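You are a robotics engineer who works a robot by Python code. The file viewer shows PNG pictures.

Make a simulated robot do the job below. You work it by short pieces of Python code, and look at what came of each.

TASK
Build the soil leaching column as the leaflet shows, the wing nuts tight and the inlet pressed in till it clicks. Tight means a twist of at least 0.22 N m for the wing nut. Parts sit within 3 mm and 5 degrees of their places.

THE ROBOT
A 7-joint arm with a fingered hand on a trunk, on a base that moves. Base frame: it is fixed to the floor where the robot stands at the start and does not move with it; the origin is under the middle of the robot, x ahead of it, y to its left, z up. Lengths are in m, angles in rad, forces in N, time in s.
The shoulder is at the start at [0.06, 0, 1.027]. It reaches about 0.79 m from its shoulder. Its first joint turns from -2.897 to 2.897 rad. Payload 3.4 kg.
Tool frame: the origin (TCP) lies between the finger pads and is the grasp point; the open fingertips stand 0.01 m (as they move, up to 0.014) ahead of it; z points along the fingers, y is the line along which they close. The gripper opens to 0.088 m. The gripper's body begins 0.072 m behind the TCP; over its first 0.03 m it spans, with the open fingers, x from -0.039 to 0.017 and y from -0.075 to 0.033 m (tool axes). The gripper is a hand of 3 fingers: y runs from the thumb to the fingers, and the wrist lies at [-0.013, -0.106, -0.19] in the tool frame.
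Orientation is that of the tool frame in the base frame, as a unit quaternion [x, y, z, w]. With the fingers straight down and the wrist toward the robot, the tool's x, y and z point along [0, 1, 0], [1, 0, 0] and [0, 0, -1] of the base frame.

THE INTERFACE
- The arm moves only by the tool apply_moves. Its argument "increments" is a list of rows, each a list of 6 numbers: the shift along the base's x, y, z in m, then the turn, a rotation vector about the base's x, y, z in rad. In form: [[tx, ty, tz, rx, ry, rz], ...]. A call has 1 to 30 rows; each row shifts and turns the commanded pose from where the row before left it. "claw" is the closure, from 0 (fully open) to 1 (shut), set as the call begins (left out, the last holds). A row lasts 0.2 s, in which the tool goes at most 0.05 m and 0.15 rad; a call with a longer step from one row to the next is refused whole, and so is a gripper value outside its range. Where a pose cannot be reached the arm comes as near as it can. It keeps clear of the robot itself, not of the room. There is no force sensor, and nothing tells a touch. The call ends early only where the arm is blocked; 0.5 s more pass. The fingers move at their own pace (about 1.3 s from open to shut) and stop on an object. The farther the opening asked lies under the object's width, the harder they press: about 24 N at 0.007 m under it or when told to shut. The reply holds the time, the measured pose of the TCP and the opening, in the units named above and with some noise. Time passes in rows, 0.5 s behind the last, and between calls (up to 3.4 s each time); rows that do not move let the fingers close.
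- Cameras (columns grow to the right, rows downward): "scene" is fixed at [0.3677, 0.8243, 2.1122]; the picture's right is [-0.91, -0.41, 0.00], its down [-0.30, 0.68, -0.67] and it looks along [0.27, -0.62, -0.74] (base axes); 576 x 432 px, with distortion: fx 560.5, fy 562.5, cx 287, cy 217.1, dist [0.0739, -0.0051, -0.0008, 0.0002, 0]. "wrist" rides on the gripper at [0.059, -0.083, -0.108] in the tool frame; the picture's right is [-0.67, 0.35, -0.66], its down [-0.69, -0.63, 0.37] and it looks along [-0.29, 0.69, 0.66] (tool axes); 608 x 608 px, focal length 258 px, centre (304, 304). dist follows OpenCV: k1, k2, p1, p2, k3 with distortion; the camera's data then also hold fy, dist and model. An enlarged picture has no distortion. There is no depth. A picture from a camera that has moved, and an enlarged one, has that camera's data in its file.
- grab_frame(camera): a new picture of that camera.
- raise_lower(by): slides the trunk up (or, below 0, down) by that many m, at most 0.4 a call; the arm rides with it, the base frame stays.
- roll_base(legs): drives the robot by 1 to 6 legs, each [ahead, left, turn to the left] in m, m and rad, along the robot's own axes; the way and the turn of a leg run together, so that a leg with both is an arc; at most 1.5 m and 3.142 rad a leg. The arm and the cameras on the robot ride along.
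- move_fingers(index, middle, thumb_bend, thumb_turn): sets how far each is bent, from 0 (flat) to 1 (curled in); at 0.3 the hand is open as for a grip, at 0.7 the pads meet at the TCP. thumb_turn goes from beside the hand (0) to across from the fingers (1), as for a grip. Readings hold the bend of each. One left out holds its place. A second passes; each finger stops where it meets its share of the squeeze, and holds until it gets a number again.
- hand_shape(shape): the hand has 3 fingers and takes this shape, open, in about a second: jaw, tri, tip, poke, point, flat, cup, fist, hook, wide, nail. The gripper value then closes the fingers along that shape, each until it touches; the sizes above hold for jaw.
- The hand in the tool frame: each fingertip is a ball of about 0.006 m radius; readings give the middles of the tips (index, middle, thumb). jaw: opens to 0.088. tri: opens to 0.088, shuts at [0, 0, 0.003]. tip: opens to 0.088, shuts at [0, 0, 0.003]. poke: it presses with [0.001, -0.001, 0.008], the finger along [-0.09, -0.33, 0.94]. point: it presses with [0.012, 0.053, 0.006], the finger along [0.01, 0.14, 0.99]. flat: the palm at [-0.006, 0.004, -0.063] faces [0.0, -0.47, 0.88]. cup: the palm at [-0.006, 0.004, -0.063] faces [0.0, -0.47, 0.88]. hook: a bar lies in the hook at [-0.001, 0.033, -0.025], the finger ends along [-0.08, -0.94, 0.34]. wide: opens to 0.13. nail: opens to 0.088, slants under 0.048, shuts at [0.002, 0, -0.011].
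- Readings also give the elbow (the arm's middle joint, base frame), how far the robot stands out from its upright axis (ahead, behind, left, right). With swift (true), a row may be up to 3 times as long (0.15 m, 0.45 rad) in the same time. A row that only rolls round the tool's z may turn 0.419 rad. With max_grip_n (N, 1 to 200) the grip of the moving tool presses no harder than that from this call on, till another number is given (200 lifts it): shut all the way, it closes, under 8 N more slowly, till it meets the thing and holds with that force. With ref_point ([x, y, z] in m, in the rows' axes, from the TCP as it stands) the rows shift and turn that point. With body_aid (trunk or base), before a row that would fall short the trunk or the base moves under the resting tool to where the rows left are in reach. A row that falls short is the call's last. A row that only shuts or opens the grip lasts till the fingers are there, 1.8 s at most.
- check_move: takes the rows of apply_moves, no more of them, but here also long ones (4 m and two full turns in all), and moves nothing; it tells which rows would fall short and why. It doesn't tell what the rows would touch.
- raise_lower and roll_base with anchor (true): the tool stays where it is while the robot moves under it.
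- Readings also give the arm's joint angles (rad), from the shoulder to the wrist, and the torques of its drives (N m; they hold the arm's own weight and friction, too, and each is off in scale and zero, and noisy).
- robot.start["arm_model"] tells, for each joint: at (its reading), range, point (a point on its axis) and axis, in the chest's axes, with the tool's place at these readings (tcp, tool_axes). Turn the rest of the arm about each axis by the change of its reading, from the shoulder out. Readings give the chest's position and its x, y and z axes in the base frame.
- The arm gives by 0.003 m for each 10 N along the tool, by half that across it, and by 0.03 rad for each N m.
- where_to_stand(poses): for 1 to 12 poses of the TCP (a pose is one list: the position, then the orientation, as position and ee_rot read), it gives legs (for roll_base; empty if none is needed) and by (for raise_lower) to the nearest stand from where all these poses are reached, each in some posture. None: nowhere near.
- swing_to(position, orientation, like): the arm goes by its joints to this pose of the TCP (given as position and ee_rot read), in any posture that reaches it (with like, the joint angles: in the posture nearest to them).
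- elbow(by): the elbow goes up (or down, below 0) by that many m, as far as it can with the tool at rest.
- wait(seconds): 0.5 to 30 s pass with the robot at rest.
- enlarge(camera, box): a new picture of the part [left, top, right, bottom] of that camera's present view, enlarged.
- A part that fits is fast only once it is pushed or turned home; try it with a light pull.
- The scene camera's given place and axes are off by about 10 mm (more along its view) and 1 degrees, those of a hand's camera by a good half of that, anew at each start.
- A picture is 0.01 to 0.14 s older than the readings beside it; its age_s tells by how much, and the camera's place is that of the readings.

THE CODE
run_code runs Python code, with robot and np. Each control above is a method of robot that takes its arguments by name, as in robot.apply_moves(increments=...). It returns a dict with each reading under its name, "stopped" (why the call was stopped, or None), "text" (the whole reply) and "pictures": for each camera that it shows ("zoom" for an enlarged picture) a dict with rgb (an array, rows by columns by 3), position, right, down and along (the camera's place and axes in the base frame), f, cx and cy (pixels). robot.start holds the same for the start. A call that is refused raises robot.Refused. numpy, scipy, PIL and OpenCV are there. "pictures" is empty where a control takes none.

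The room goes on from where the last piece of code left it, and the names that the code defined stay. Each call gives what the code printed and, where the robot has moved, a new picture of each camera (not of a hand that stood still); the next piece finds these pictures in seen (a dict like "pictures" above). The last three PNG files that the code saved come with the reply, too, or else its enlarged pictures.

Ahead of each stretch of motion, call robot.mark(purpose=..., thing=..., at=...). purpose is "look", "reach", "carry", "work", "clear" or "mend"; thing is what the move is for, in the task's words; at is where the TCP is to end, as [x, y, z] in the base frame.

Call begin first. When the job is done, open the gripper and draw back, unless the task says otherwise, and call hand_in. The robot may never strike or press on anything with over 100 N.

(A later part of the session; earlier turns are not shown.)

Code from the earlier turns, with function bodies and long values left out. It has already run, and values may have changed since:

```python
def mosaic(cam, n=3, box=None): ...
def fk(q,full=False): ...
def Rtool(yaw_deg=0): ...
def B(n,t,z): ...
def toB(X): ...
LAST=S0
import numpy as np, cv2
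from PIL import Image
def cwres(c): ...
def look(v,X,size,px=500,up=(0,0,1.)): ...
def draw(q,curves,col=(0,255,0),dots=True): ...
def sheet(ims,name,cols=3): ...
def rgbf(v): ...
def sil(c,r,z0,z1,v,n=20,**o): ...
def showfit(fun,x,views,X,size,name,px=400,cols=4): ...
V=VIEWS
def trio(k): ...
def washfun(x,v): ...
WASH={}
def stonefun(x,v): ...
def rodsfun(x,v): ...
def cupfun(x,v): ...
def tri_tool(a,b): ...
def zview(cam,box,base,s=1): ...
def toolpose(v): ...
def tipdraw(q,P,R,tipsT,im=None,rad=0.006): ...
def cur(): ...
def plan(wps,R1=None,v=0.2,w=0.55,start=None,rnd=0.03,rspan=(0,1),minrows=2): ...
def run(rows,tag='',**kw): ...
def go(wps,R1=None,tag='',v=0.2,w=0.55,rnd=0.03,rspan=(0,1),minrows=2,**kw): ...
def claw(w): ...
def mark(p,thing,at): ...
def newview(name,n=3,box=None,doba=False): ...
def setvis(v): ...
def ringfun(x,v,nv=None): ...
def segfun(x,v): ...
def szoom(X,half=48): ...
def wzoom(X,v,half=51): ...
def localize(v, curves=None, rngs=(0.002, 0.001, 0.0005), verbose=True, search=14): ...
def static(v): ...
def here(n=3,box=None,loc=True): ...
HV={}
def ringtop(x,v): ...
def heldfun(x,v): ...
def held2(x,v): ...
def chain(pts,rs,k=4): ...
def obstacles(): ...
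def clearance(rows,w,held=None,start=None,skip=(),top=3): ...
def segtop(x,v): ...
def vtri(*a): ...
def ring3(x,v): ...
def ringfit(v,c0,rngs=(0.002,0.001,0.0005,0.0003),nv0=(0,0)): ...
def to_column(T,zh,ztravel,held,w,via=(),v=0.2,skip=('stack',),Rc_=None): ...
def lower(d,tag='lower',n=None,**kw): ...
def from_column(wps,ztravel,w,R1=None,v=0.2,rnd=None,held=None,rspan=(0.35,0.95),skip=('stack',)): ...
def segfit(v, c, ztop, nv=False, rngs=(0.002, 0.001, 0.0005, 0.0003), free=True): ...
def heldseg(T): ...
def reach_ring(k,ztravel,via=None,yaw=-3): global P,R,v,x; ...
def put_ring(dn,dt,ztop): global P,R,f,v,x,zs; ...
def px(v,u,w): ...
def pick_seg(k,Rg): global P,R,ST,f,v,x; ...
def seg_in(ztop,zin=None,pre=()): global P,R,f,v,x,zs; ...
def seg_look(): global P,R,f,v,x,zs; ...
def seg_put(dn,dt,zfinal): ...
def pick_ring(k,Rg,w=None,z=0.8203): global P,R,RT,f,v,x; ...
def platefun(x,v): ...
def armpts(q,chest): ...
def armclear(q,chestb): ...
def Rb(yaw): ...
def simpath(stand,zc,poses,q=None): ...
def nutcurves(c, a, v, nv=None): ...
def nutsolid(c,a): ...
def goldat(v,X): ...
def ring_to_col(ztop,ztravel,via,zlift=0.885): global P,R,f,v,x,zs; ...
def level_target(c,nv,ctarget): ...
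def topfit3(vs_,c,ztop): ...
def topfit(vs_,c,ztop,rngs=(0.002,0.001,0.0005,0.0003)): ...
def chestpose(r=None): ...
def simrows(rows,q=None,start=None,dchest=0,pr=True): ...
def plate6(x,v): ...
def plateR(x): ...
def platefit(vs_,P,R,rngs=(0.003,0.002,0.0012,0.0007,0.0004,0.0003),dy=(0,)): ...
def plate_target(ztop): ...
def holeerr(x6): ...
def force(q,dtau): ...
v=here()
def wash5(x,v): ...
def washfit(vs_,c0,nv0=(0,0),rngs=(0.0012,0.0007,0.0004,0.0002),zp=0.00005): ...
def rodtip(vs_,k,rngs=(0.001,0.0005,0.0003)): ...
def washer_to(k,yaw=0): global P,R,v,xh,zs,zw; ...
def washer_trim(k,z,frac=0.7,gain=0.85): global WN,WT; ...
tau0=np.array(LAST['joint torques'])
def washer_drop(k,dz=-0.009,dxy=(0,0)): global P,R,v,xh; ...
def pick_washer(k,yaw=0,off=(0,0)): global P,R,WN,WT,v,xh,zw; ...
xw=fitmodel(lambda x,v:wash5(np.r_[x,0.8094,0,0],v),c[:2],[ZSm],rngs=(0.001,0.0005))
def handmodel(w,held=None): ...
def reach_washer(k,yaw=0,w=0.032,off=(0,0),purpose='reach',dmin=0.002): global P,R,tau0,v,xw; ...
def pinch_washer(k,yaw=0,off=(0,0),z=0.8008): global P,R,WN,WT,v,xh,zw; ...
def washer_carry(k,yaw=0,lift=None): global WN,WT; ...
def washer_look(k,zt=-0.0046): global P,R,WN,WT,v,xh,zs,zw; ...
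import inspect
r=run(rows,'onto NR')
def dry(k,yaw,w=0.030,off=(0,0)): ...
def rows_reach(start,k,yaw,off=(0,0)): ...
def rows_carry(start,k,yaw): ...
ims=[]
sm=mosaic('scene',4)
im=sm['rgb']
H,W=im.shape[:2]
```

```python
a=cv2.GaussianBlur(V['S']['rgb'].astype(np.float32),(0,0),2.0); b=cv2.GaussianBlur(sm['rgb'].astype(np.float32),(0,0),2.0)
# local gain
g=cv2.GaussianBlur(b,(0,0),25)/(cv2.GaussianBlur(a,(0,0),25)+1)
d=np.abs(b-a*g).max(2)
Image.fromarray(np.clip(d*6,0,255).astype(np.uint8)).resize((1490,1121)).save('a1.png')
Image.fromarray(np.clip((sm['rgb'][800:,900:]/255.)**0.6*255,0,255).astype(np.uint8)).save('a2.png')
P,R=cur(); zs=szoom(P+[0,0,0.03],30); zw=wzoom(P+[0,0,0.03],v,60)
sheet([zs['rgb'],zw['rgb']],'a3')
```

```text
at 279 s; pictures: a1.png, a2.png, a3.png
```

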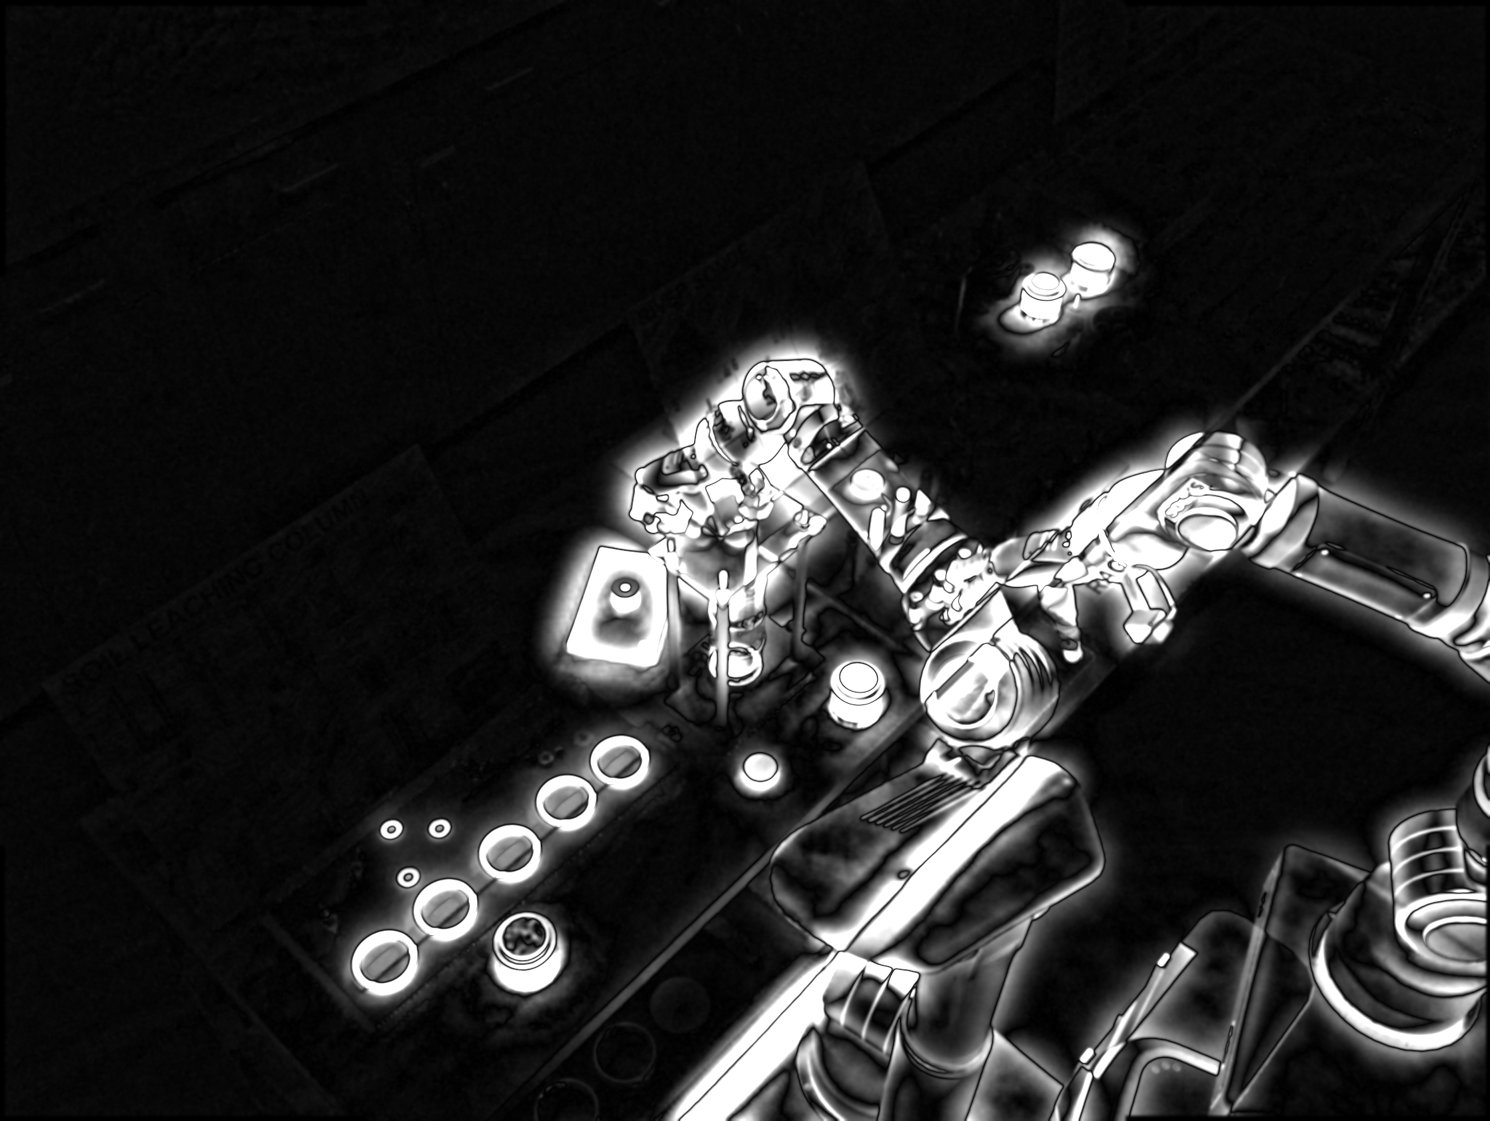

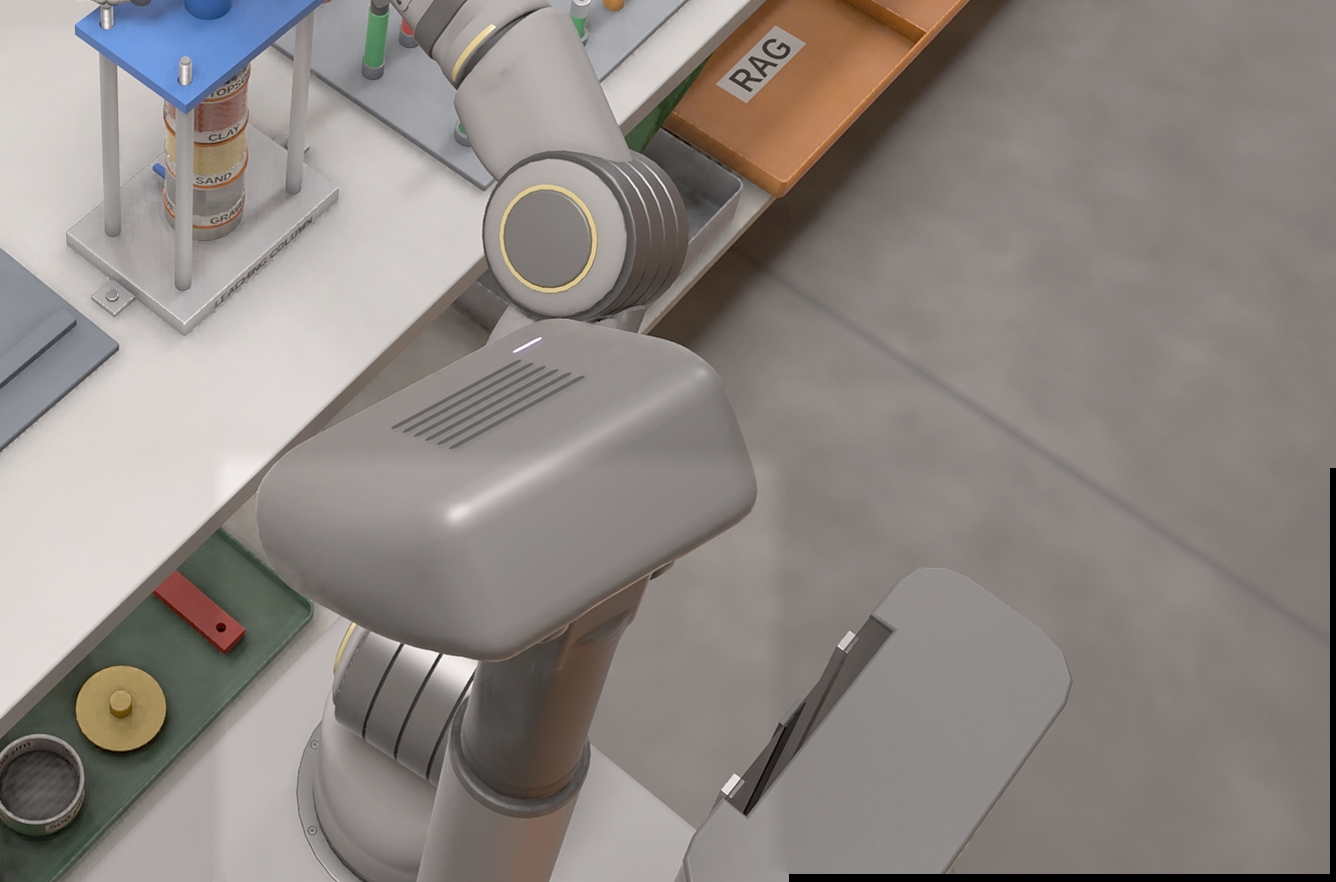

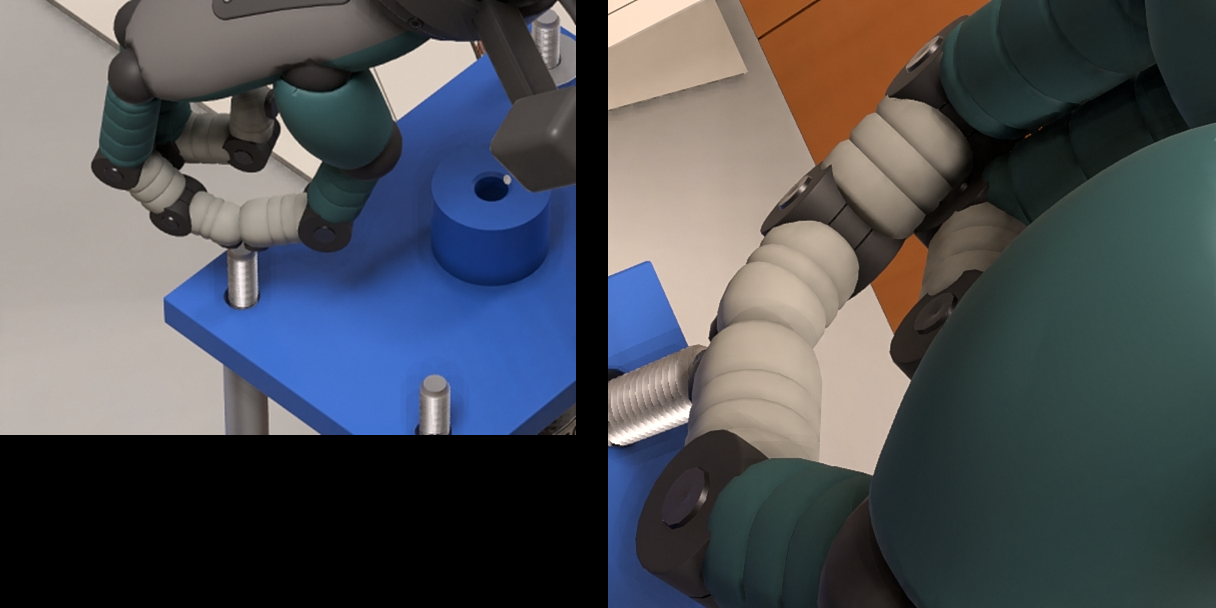

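```python
ims=[]
for box in ([0,0,110,110],[90,0,200,110],[200,240,330,370],[0,330,130,460],[0,478,130,608],[300,390,430,520]):
    z=robot.enlarge(camera='wrist',box=box)['pictures']['zoom']['rgb']; ims.append(np.clip((z/255.)**0.7*255,0,255).astype(np.uint8))
sheet(ims,'a1',cols=3)
print(r['text'] if 'text' in r else '')
print(LAST['text'])
```

```text
time_s: 262.2
position: [0.7128, -0.1391, 1.0527]
ee_rot: [0.804, 0.583, 0.092, -0.072]
width: 0.0141
shape: nail
bend: [0.73, 0.99, 0.5, 1.0]
fingertips: [[0.0023, 0.0119, -0.0094], [-0.0073, -0.0033, -0.0474], [0.0007, -0.0158, -0.0114]]
joint angles: [-1.485, -0.621, -1.936, 1.199, -0.04, 1.262, -0.576]
joint torques: [-0.15, 8.69, 1.73, -5.68, 0.2, -0.37, 0.07]
elbow: [0.4216, 0.0944, 1.1772]
joints allow a turn about the tool's z of: [2.094, -0.698]
trunk travel left (down, up): [-0.443, 0.147]
robot x, y, heading: [0.4022, 0.2755, -0.32]
stands out: [0.473, 0.261, 0.269, 0.405]
chest position: [0.4029, 0.2735, 0.9705]
chest axes: [[0.9484, -0.317, 0.0005], [0.317, 0.9484, 0.0001], [-0.0005, 0.0, 1.0]]
time_s: 278.6
position: [0.8159, -0.0453, 1.0578]
ee_rot: [0.632, 0.775, 0.002, -0.001]
width: 0.0001
shape: nail
bend: [0.76, 0.99, 0.54, 1.0]
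fingertips: [[0.0027, 0.0019, -0.0103], [-0.0065, -0.003, -0.0468], [0.0025, -0.0055, -0.012]]
joint angles: [-1.714, -0.653, -1.756, 1.239, -0.204, 1.246, -0.771]
joint torques: [0.33, 9.08, 2.17, -4.88, 0.26, -0.32, 0.05]
elbow: [0.4622, 0.091, 1.173]
joints allow a turn about the tool's z of: [2.443, -0.698]
trunk travel left (down, up): [-0.443, 0.147]
robot x, y, heading: [0.4022, 0.2755, -0.32]
stands out: [0.533, 0.261, 0.269, 0.292]
chest position: [0.4031, 0.2736, 0.9709]
chest axes: [[0.9484, -0.317, 0.0004], [0.317, 0.9484, 0.0], [-0.0003, 0.0001, 1.0]]
at 279 s; pictures: a1.png
```

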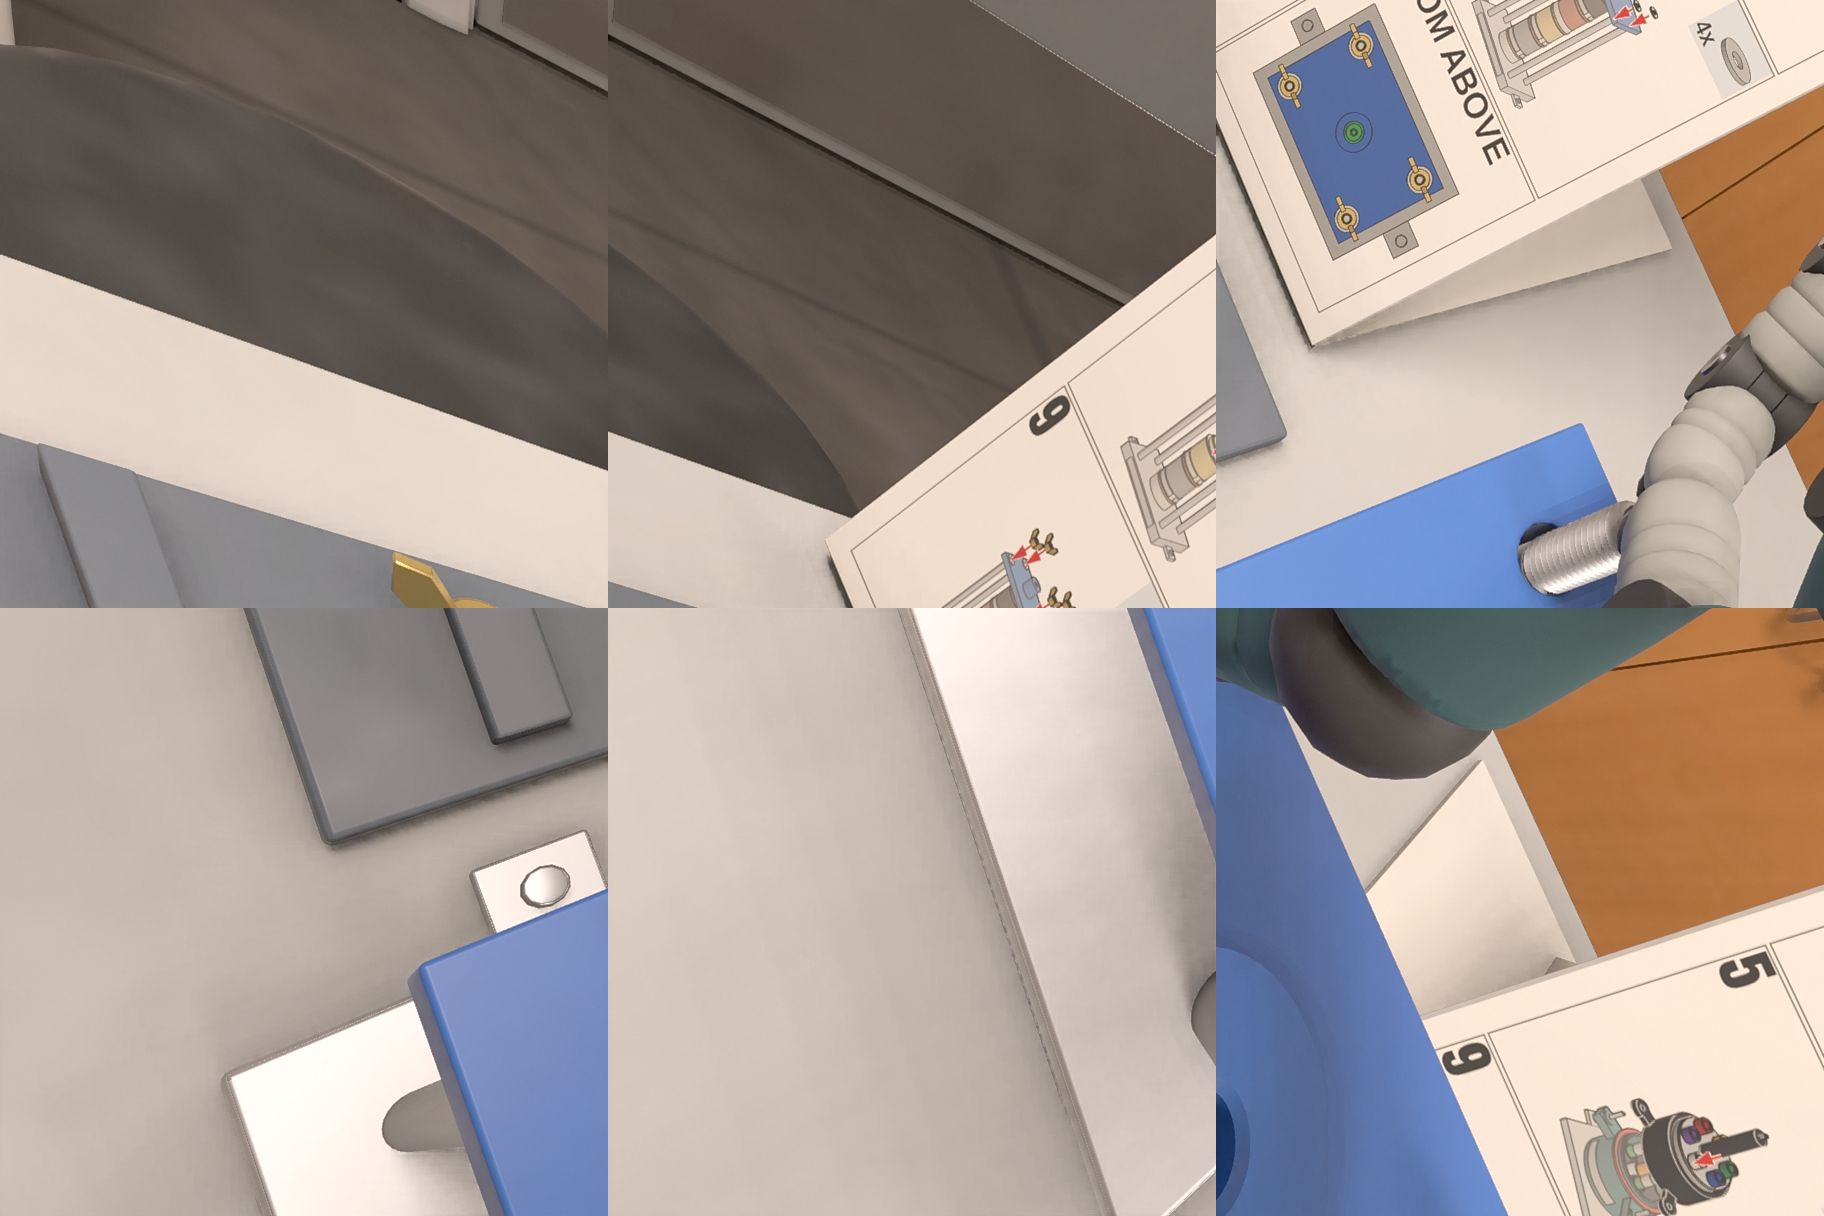

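```python
ok=reach_washer('wa1',4,w=0.029,off=(-0.0005,0)); print(ok)
zw=wzoom(WASH['wa1'][:3]+B(0.012,0,0.012),v,70); sheet([zw['rgb']],'a1')
sm=mosaic('scene',4); SM2=sm; im=sm['rgb']; H,W=im.shape[:2]
Image.fromarray(im[int(H*0.2):int(H*0.75),int(W*0.33):int(W*0.8)]).save('a2.png')
```

```text
clear: [('inlet2', 6, 'middle', 8), ('inlet', 7, 'middle', 8), ('pl2', 14, 'wrist', 7), ('bar0', 16, 'index', 8)] rows 9
sim: q [-2.24 -0.44 -2.37  2.01 -0.45  0.2   0.05] err 0.0 forearm (0.042, 'NL', 8) elbow [0.459 0.292 1.196] min|q6| 0.2 min q4 1.19
every row is in reach
to wa1 stop: None t 281.4 TCPb [0.8178 0.3195 0.8251] rot(deg) [0.   0.   3.77] w 0.0289 q [-2.211, -0.447, -2.349, 2.005, -0.469, 0.213, 0.065]
[[0.0011, 0.0212, -0.0112], [-0.0083, -0.0031, -0.0401], [0.0014, -0.0205, -0.0114]]
loc: lms 50 edge pts 27 med 0.48 dev mm [ 0.6754  0.7637 -0.3099] mrad [-1.8035 -1.1938 -0.5913]
vision TCPb [0.8174 0.3199 0.8252] rot [-0.11  0.12  3.93] reading-vision mm [ 0.3796 -0.3867 -0.1335]
torques [-0.17, 8.48, 0.94, -4.91, -0.05, -0.55, 0.08] chest [0.299  0.385  0.9709]
  fit n 173 inl 0.99 med mm 0.036
[0.8176 0.3218 0.    ] [0.8177 0.3218 0.8093]
True
at 281 s; pictures: scene, wrist, a1.png, a2.png
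```

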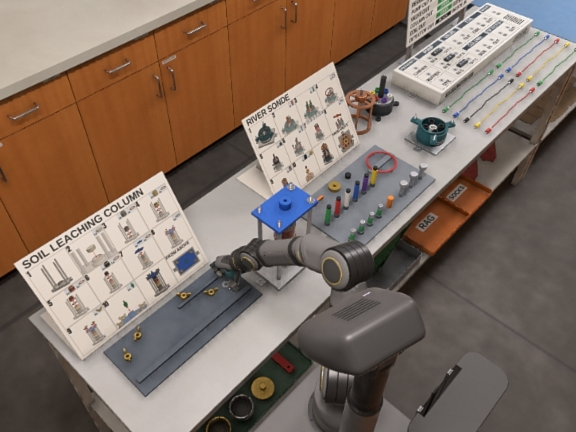

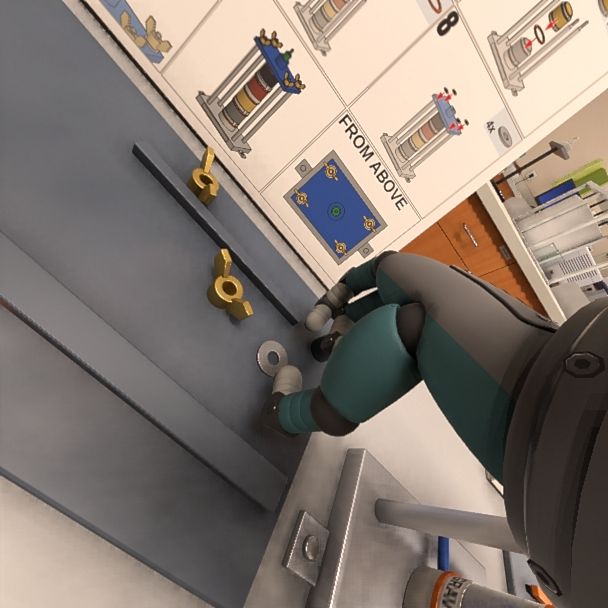

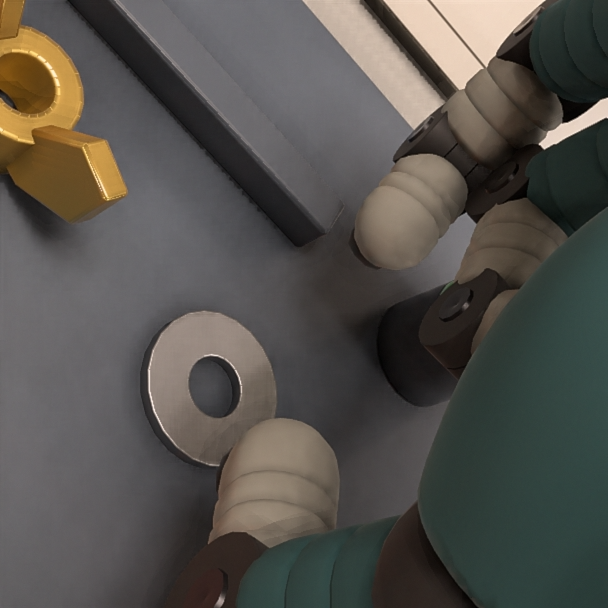

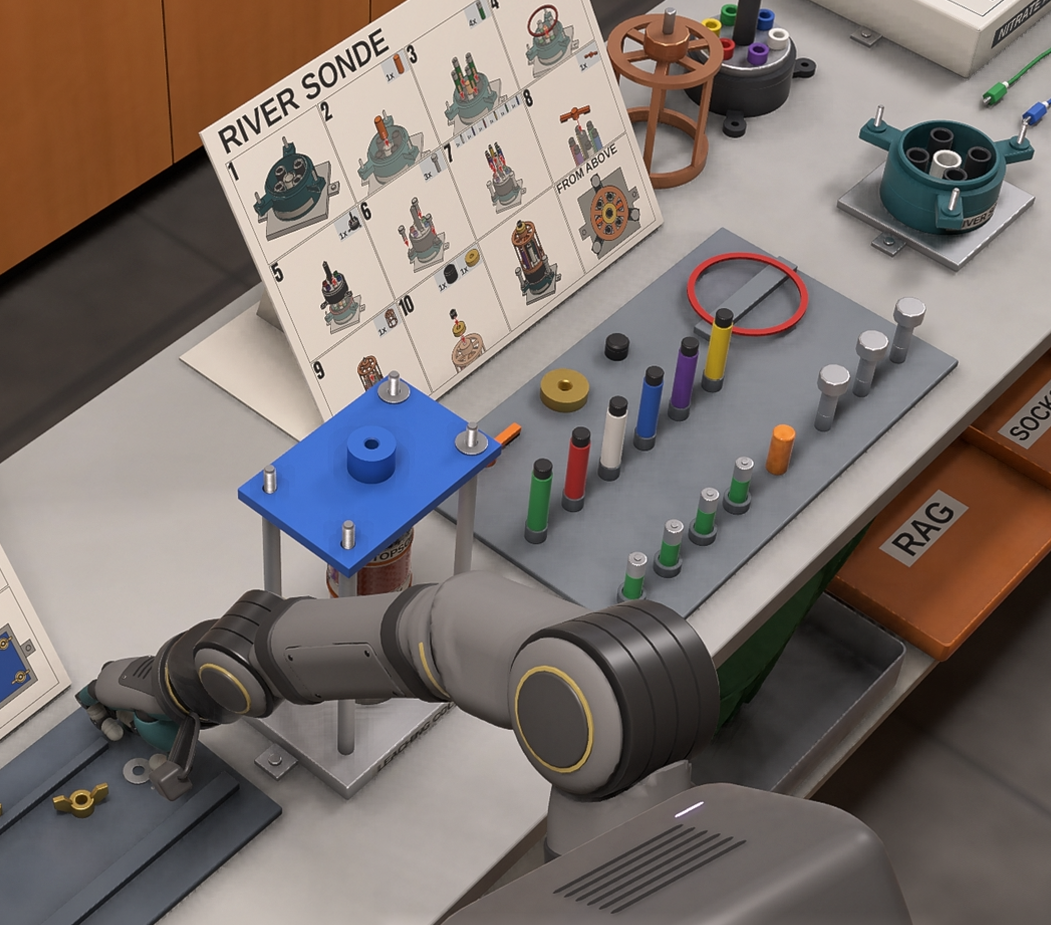

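```python
V_wa1=v; ims=[]
for box in ([340,380,520,560],[428,428,608,608],[20,0,220,200],[150,130,350,330]):
    z=robot.enlarge(camera='wrist',box=box)['pictures']['zoom']['rgb']; ims.append(np.clip((z/255.)**0.8*255,0,255).astype(np.uint8))
sheet(ims,'a1',cols=2)
a=cv2.GaussianBlur(V['S']['rgb'].astype(np.float32),(0,0),2.0); b=cv2.GaussianBlur(sm['rgb'].astype(np.float32),(0,0),2.0)
g=cv2.medianBlur(np.clip(b/(a+1)*128,0,255).astype(np.uint8),101)/128.
d=np.abs(b-a*g).max(2)
Image.fromarray(np.clip(d*8,0,255).astype(np.uint8)).resize((1490,1121)).save('a2.png')
```

```text
at 281 s; pictures: a1.png, a2.png
```

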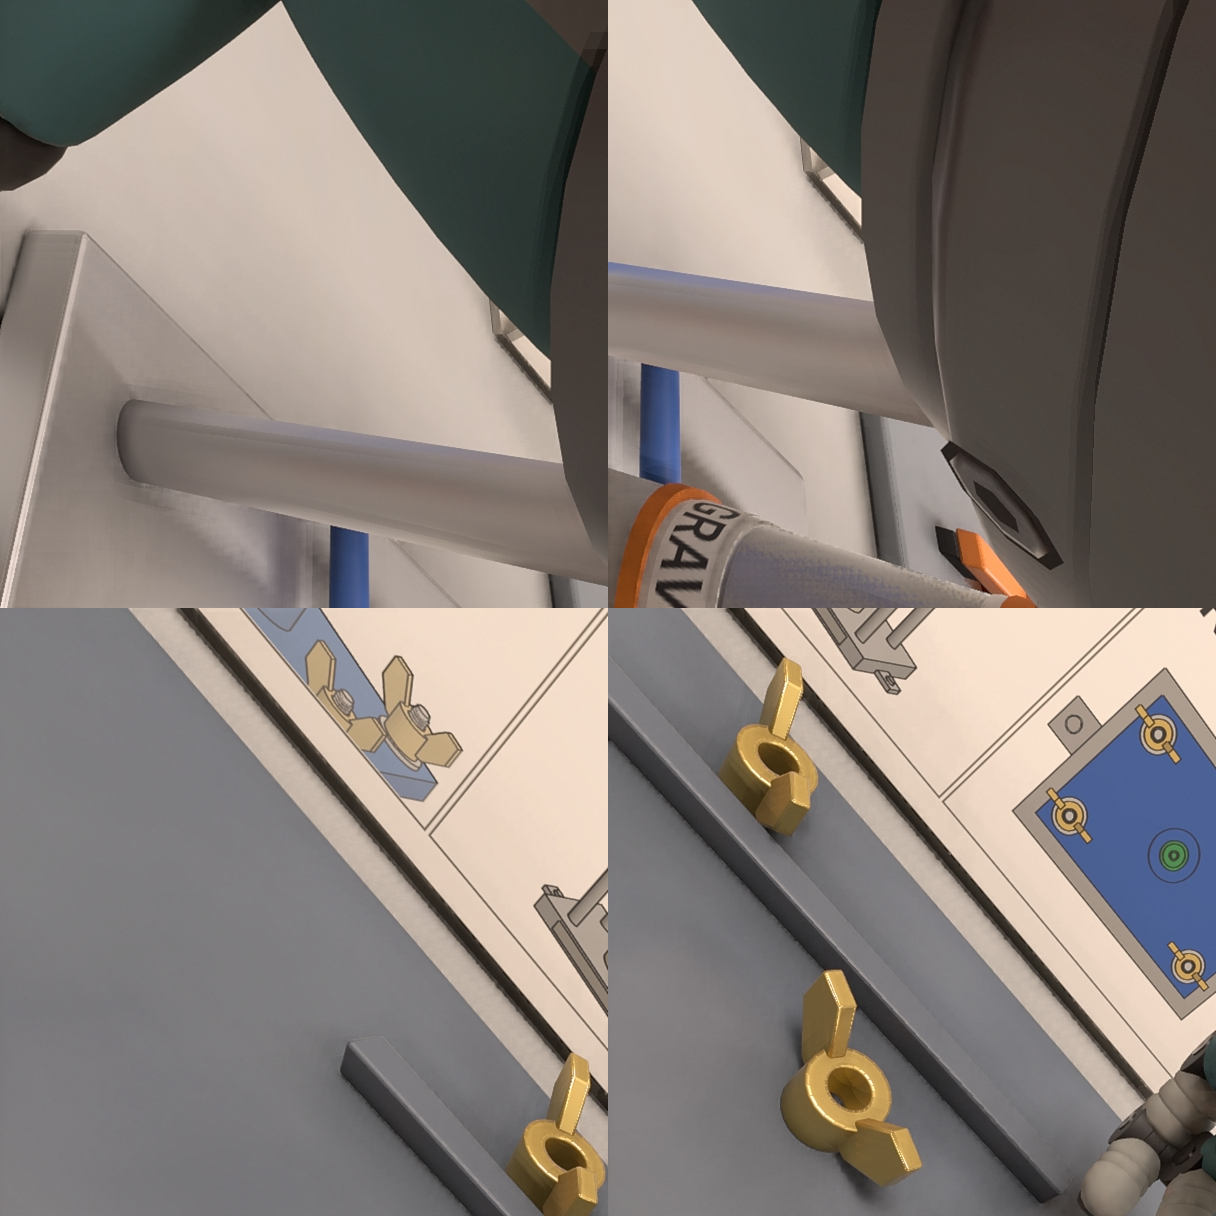

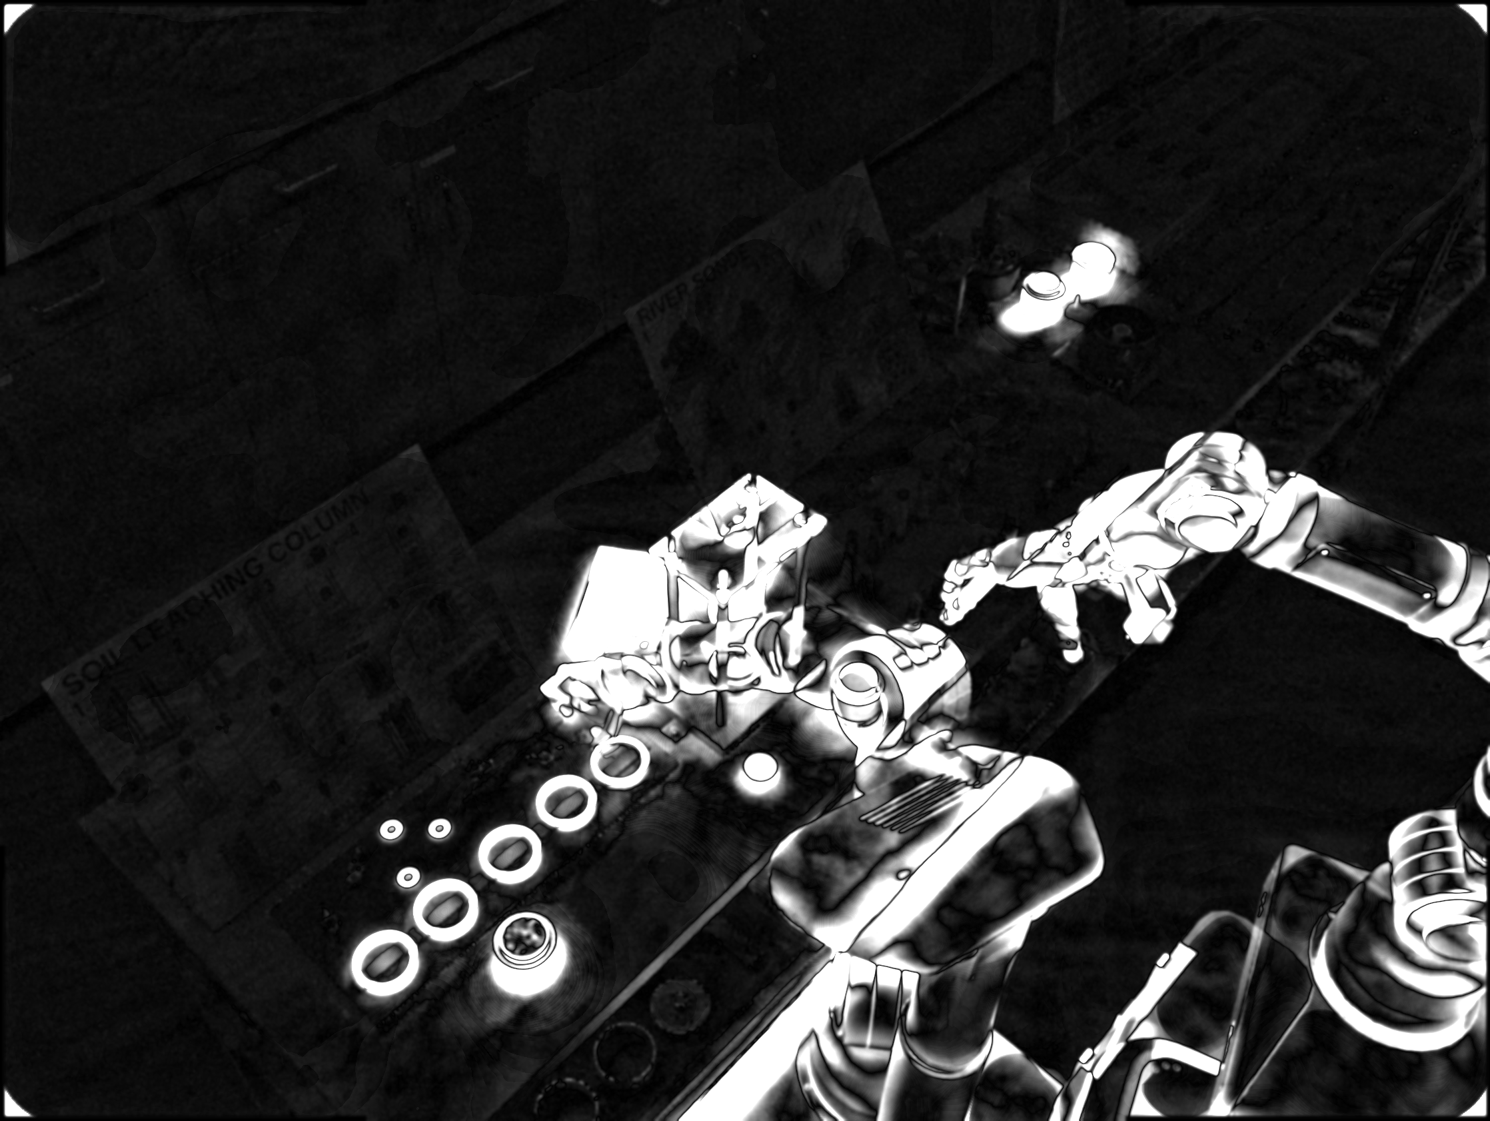

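```python
ims=[]
for k,m in HV.items():
    rd=m['read']; Pm,Rm=toolpose(m)[:2]
    print(k,rd['time_s'],toB(Pm).round(4),'w',rd['width'],rd['bend'],rd['fingertips'][0],rd['fingertips'][2])
    ims.append(look(m,Pm+Rm@[0.002,0,-0.007],0.05,400,up=Rm@[0,0,-1.])['rgb'])
sheet(ims,'a1',cols=4)
```

```text
v175 242.4 [0.8415 0.4975 0.8258] w 0.016 [0.72, 0.97, 0.5, 1.0] [0.0024, 0.0133, -0.0102] [0.0022, -0.0161, -0.0113]
v176 246.7 [0.7189 0.0859 1.0597] w 0.0 [0.76, 1.0, 0.53, 1.0] [0.0035, 0.0022, -0.0105] [0.0022, -0.0074, -0.0121]
v177 250.3 [0.8402 0.4611 0.8219] w 0.0315 [0.65, 0.93, 0.46, 1.0] [0.0009, 0.0219, -0.0098] [0.0017, -0.0217, -0.011]
v178 253.5 [0.8382 0.4628 0.803 ] w 0.0161 [0.73, 0.98, 0.5, 1.0] [0.0016, 0.0126, -0.011] [0.0019, -0.0162, -0.0103]
v179 259.1 [0.7198 0.0906 1.0581] w 0.0146 [0.73, 0.99, 0.5, 1.0] [0.0023, 0.0119, -0.0094] [0.0019, -0.0162, -0.0103]
v180 260.6 [0.719  0.089  1.0586] w 0.0146 [0.73, 0.99, 0.5, 1.0] [0.0023, 0.0119, -0.0094] [0.0019, -0.0162, -0.0103]
v181 262.2 [0.7204 0.0891 1.0524] w 0.0141 [0.73, 0.99, 0.5, 1.0] [0.0023, 0.0119, -0.0094] [0.0007, -0.0158, -0.0114]
v182 264.8 [0.7204 0.0903 1.0429] w 0.032 [0.65, 0.93, 0.45, 1.0] [0.0021, 0.0221, -0.0103] [0.001, -0.0233, -0.0125]
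v183 269.9 [0.8794 0.5312 0.824 ] w 0.0312 [0.66, 0.93, 0.47, 1.0] [0.0008, 0.0207, -0.0107] [0.0004, -0.0222, -0.0123]
v184 274.0 [0.879  0.5315 0.8033] w 0.0165 [0.72, 0.99, 0.5, 1.0] [0.0024, 0.0135, -0.0117] [0.0018, -0.0155, -0.0116]
v185 278.6 [0.7905 0.2086 1.0585] w 0.0001 [0.76, 0.99, 0.54, 1.0] [0.0027, 0.0019, -0.0103] [0.0025, -0.0055, -0.012]
v186 281.4 [0.8174 0.3199 0.8252] w 0.0289 [0.67, 0.93, 0.5, 1.0] [0.0011, 0.0212, -0.0112] [0.0014, -0.0205, -0.0114]
at 281 s; pictures: a1.png
```

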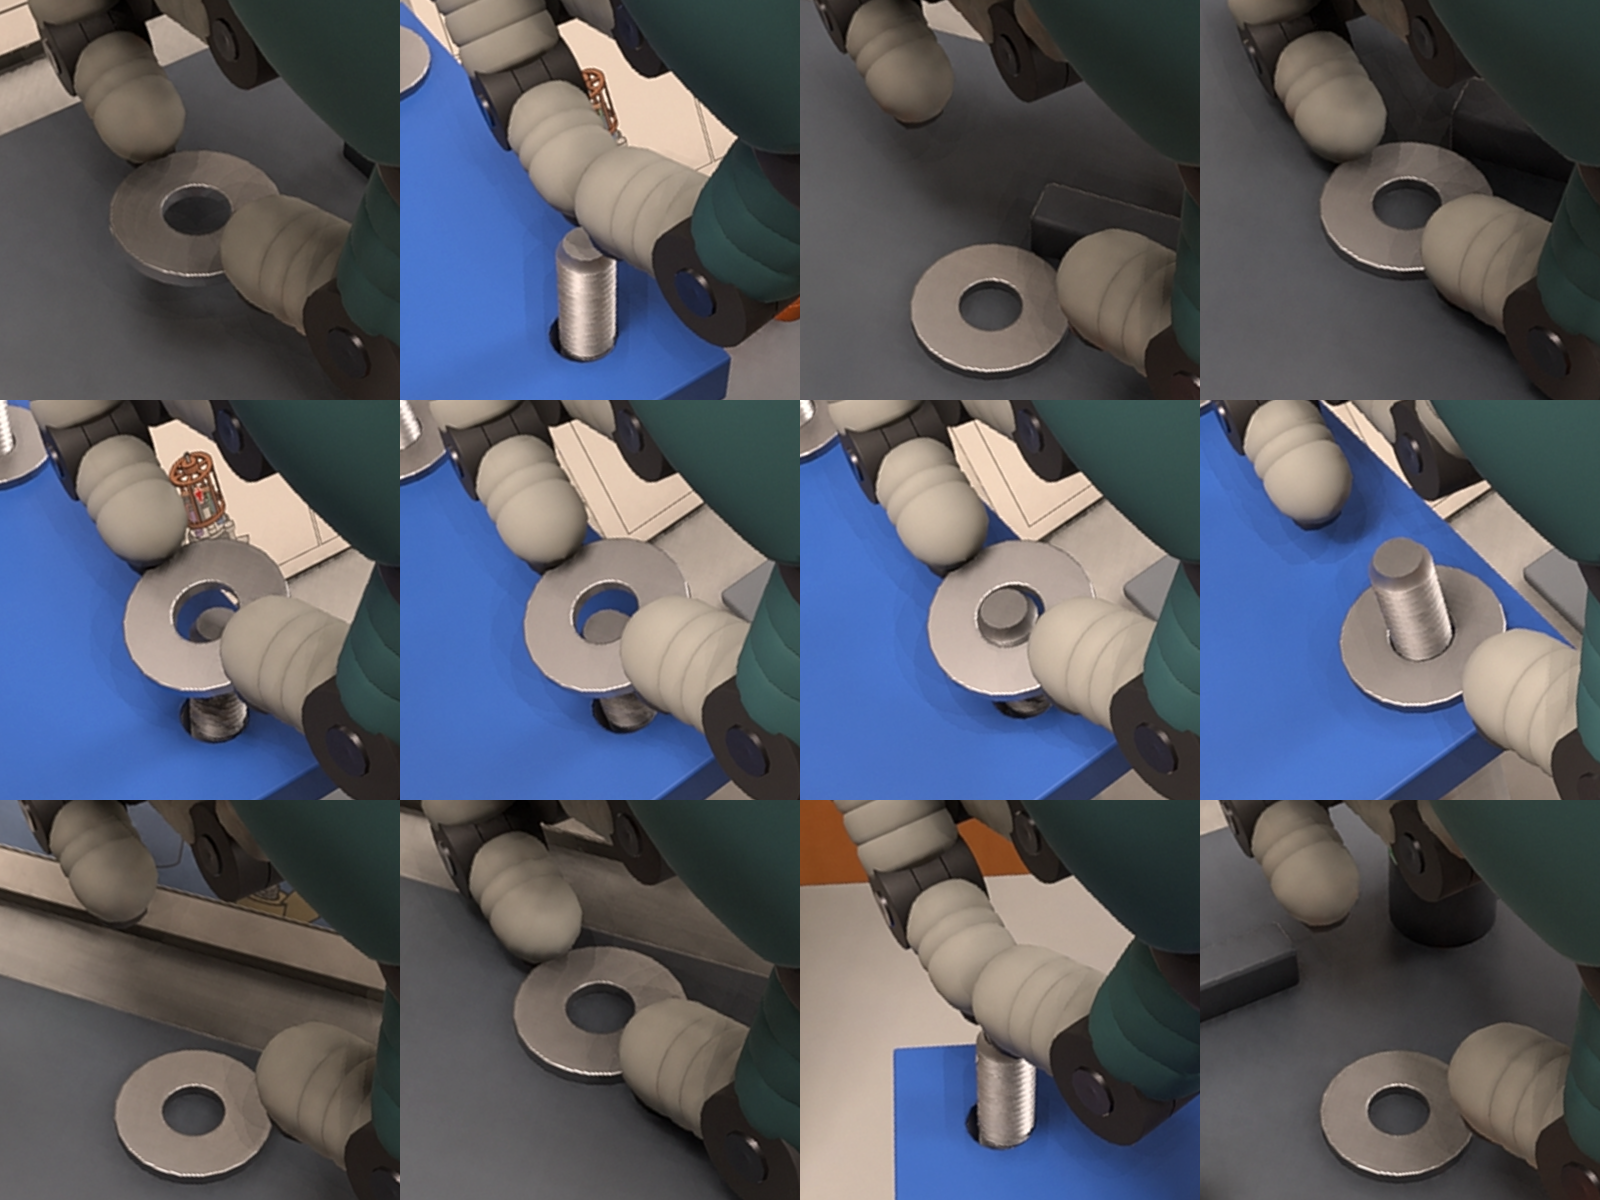

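```python
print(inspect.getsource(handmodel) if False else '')
for y in (4,7,9):
    R1=Rtool(y); tg=np.r_[xw,0.803]-R1@[0.002,-0.0005,0]+B(-0.001,0,0); print(y,end=' ')
    clearance(plan([tg],R1,v=0.04),0.0215,top=6)
# long bar edges from the present view
q=look(v,B(0.79,0.31,0.812),0.12,800)
pts=[B(n,0.31,0.8135)[None] for n in np.arange(0.74,0.80,0.01)]
sheet([draw(q,pts)],'a1')
```

```text
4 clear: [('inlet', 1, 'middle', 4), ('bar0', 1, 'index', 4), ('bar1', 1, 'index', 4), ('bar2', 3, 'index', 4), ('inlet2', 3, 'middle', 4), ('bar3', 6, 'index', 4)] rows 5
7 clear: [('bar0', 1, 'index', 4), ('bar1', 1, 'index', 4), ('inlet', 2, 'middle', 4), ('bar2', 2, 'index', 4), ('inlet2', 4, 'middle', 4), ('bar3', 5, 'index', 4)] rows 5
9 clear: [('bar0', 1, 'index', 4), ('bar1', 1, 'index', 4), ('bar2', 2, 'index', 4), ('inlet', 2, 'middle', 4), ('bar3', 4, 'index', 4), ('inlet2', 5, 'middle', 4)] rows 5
at 281 s; pictures: a1.png
```

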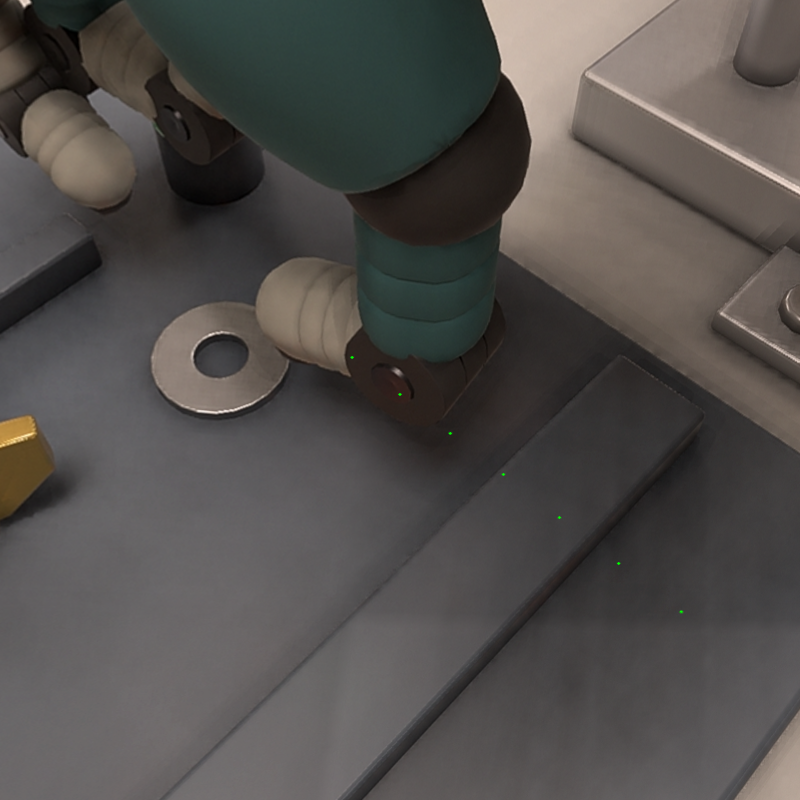

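```python
R1=Rtool(7); tg=np.r_[xw,0.8010]-R1@[0.002,-0.0005,0]+B(-0.001,0,0)
r=run(np.r_[plan([tg],R1,v=0.03),np.zeros((1,6))],'down',claw=claw(0.022)); print('F',force(r['joint angles'],np.array(r['joint torques'])-tau0),r['fingertips'])
v=here(); P,R=cur(); zw=wzoom(P+[0,0,0.008],v,60); zs=szoom(P+[0,0,0.01],30)
xh=washfit([zw],np.r_[xw,0.8094],rngs=(0.002,0.0012,0.0007,0.0004,0.0002),zp=0.0002); print(toB(xh[:3]),R.T@(xh[:3]-P),toB(np.r_[xh[3:],1]))
sheet([zw['rgb'],zs['rgb']],'a1')
```

```text
down stop: None t 283.0 TCPb [0.8177 0.3195 0.8062] rot(deg) [ 0.22 -0.87  6.96] w 0.022 q [-2.203, -0.52, -2.356, 2.007, -0.513, 0.155, 0.019]
F [ 0.3901 -3.5897 13.1083] [[0.0016, 0.0167, -0.011], [-0.0083, -0.0031, -0.0401], [0.0022, -0.0182, -0.0103]]
loc: lms 47 edge pts 20 med 0.42 dev mm [-0.0768 -0.4614  0.1828] mrad [-0.9065 -1.8258 -2.158 ]
vision TCPb [0.818  0.3194 0.8062] rot [ 0.16 -0.84  6.99] reading-vision mm [-0.2936  0.0716 -0.0218]
torques [-1.67, 3.87, 0.26, 0.38, -0.08, 0.72, 0.0] chest [0.297  0.3855 0.9708]
  fit n 170 inl 0.88 med mm 0.042
[0.8181 0.3216 0.8088] [ 0.0022  0.0004 -0.0026] [-0.001  -0.0003  1.    ]
at 283 s; pictures: scene, wrist, a1.png
```

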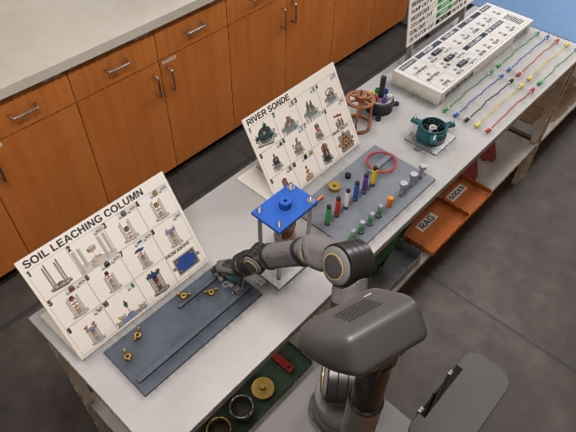

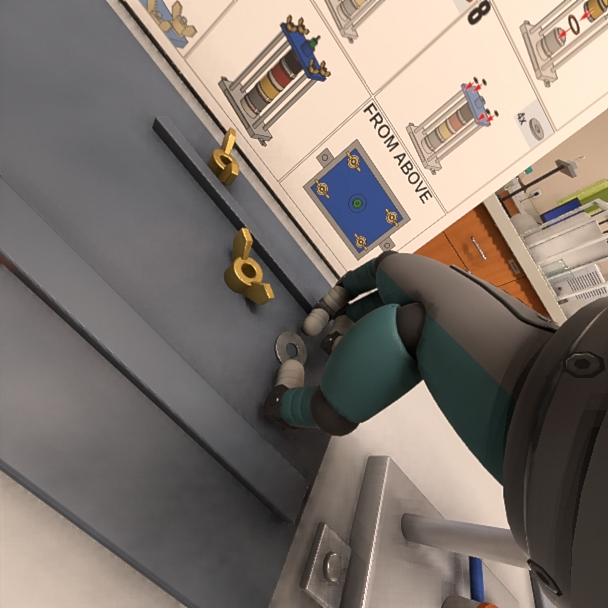

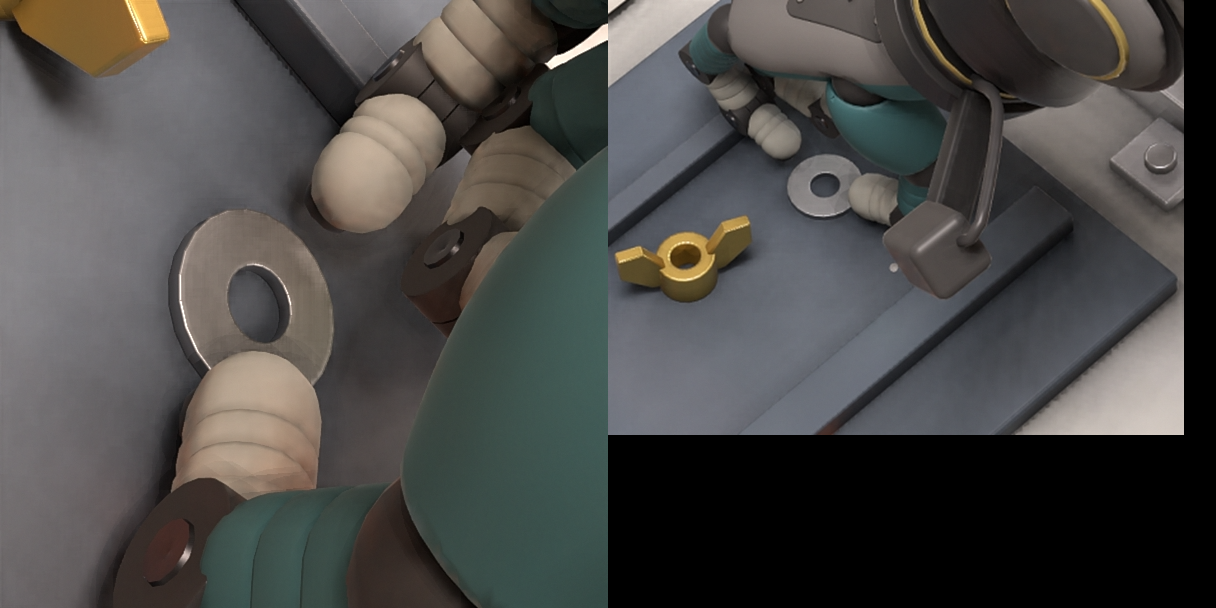

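```python
q=np.array(LAST['joint angles']); dt=np.array(LAST['joint torques'])-tau0
cp,cR=chestpose(); c,Rf,pts,axs=fk(q,True); P,R=cur()
W=np.array([0.5,1,1,1,1.5,2,1.])
for nm,T in {'index':(0.002,0.028,-0.008),'middle':(-0.015,0.032,-0.033),'thumb':(0,-0.04,-0.009),'wrist':(-0.05,-0.106,-0.19),'tcp':(0,0,0)}.items():
    X=c+Rf@np.array(T); J=np.cross(axs,X-pts); F,res=np.linalg.lstsq(J*W[:,None],-dt*W,rcond=None)[:2]; print(nm,toB(cR@F).round(1),np.sqrt(res).round(2),(dt+J@F).round(2))
zs=szoom(B(0.845,0.305,0.83),14); zs2=szoom(B(0.71,0.25,1.03),40)
zw2=wzoom(B(0.847,0.318,0.818),v,45); zw3=wzoom(B(0.775,0.32,0.814),v,45)
sheet([zs['rgb'],zs2['rgb'],np.clip((zw2['rgb']/255.)**0.6*255,0,255).astype(np.uint8),np.clip((zw3['rgb']/255.)**0.6*255,0,255).astype(np.uint8)],'a1',cols=2)
```

```text
index [-1.1 -3.6 13.2] [0.73] [ 0.32  0.15 -0.14  0.47 -0.04 -0.25  0.01]
middle [-0.8 -3.5 12.6] [0.82] [ 0.27  0.11 -0.17  0.49 -0.11 -0.29 -0.04]
thumb [ 2.7 -3.7 12.9] [0.4] [-0.14  0.03  0.07  0.06 -0.22 -0.01 -0.18]
wrist [ 4.8 -5.4 15.3] [2.76] [-0.2   0.06 -0.17  0.21 -0.55  1.28 -0.55]
tcp [ 0.4 -3.6 13.1] [0.5] [ 0.12  0.14 -0.05  0.3  -0.14 -0.14 -0.08]
at 283 s; pictures: a1.png
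```

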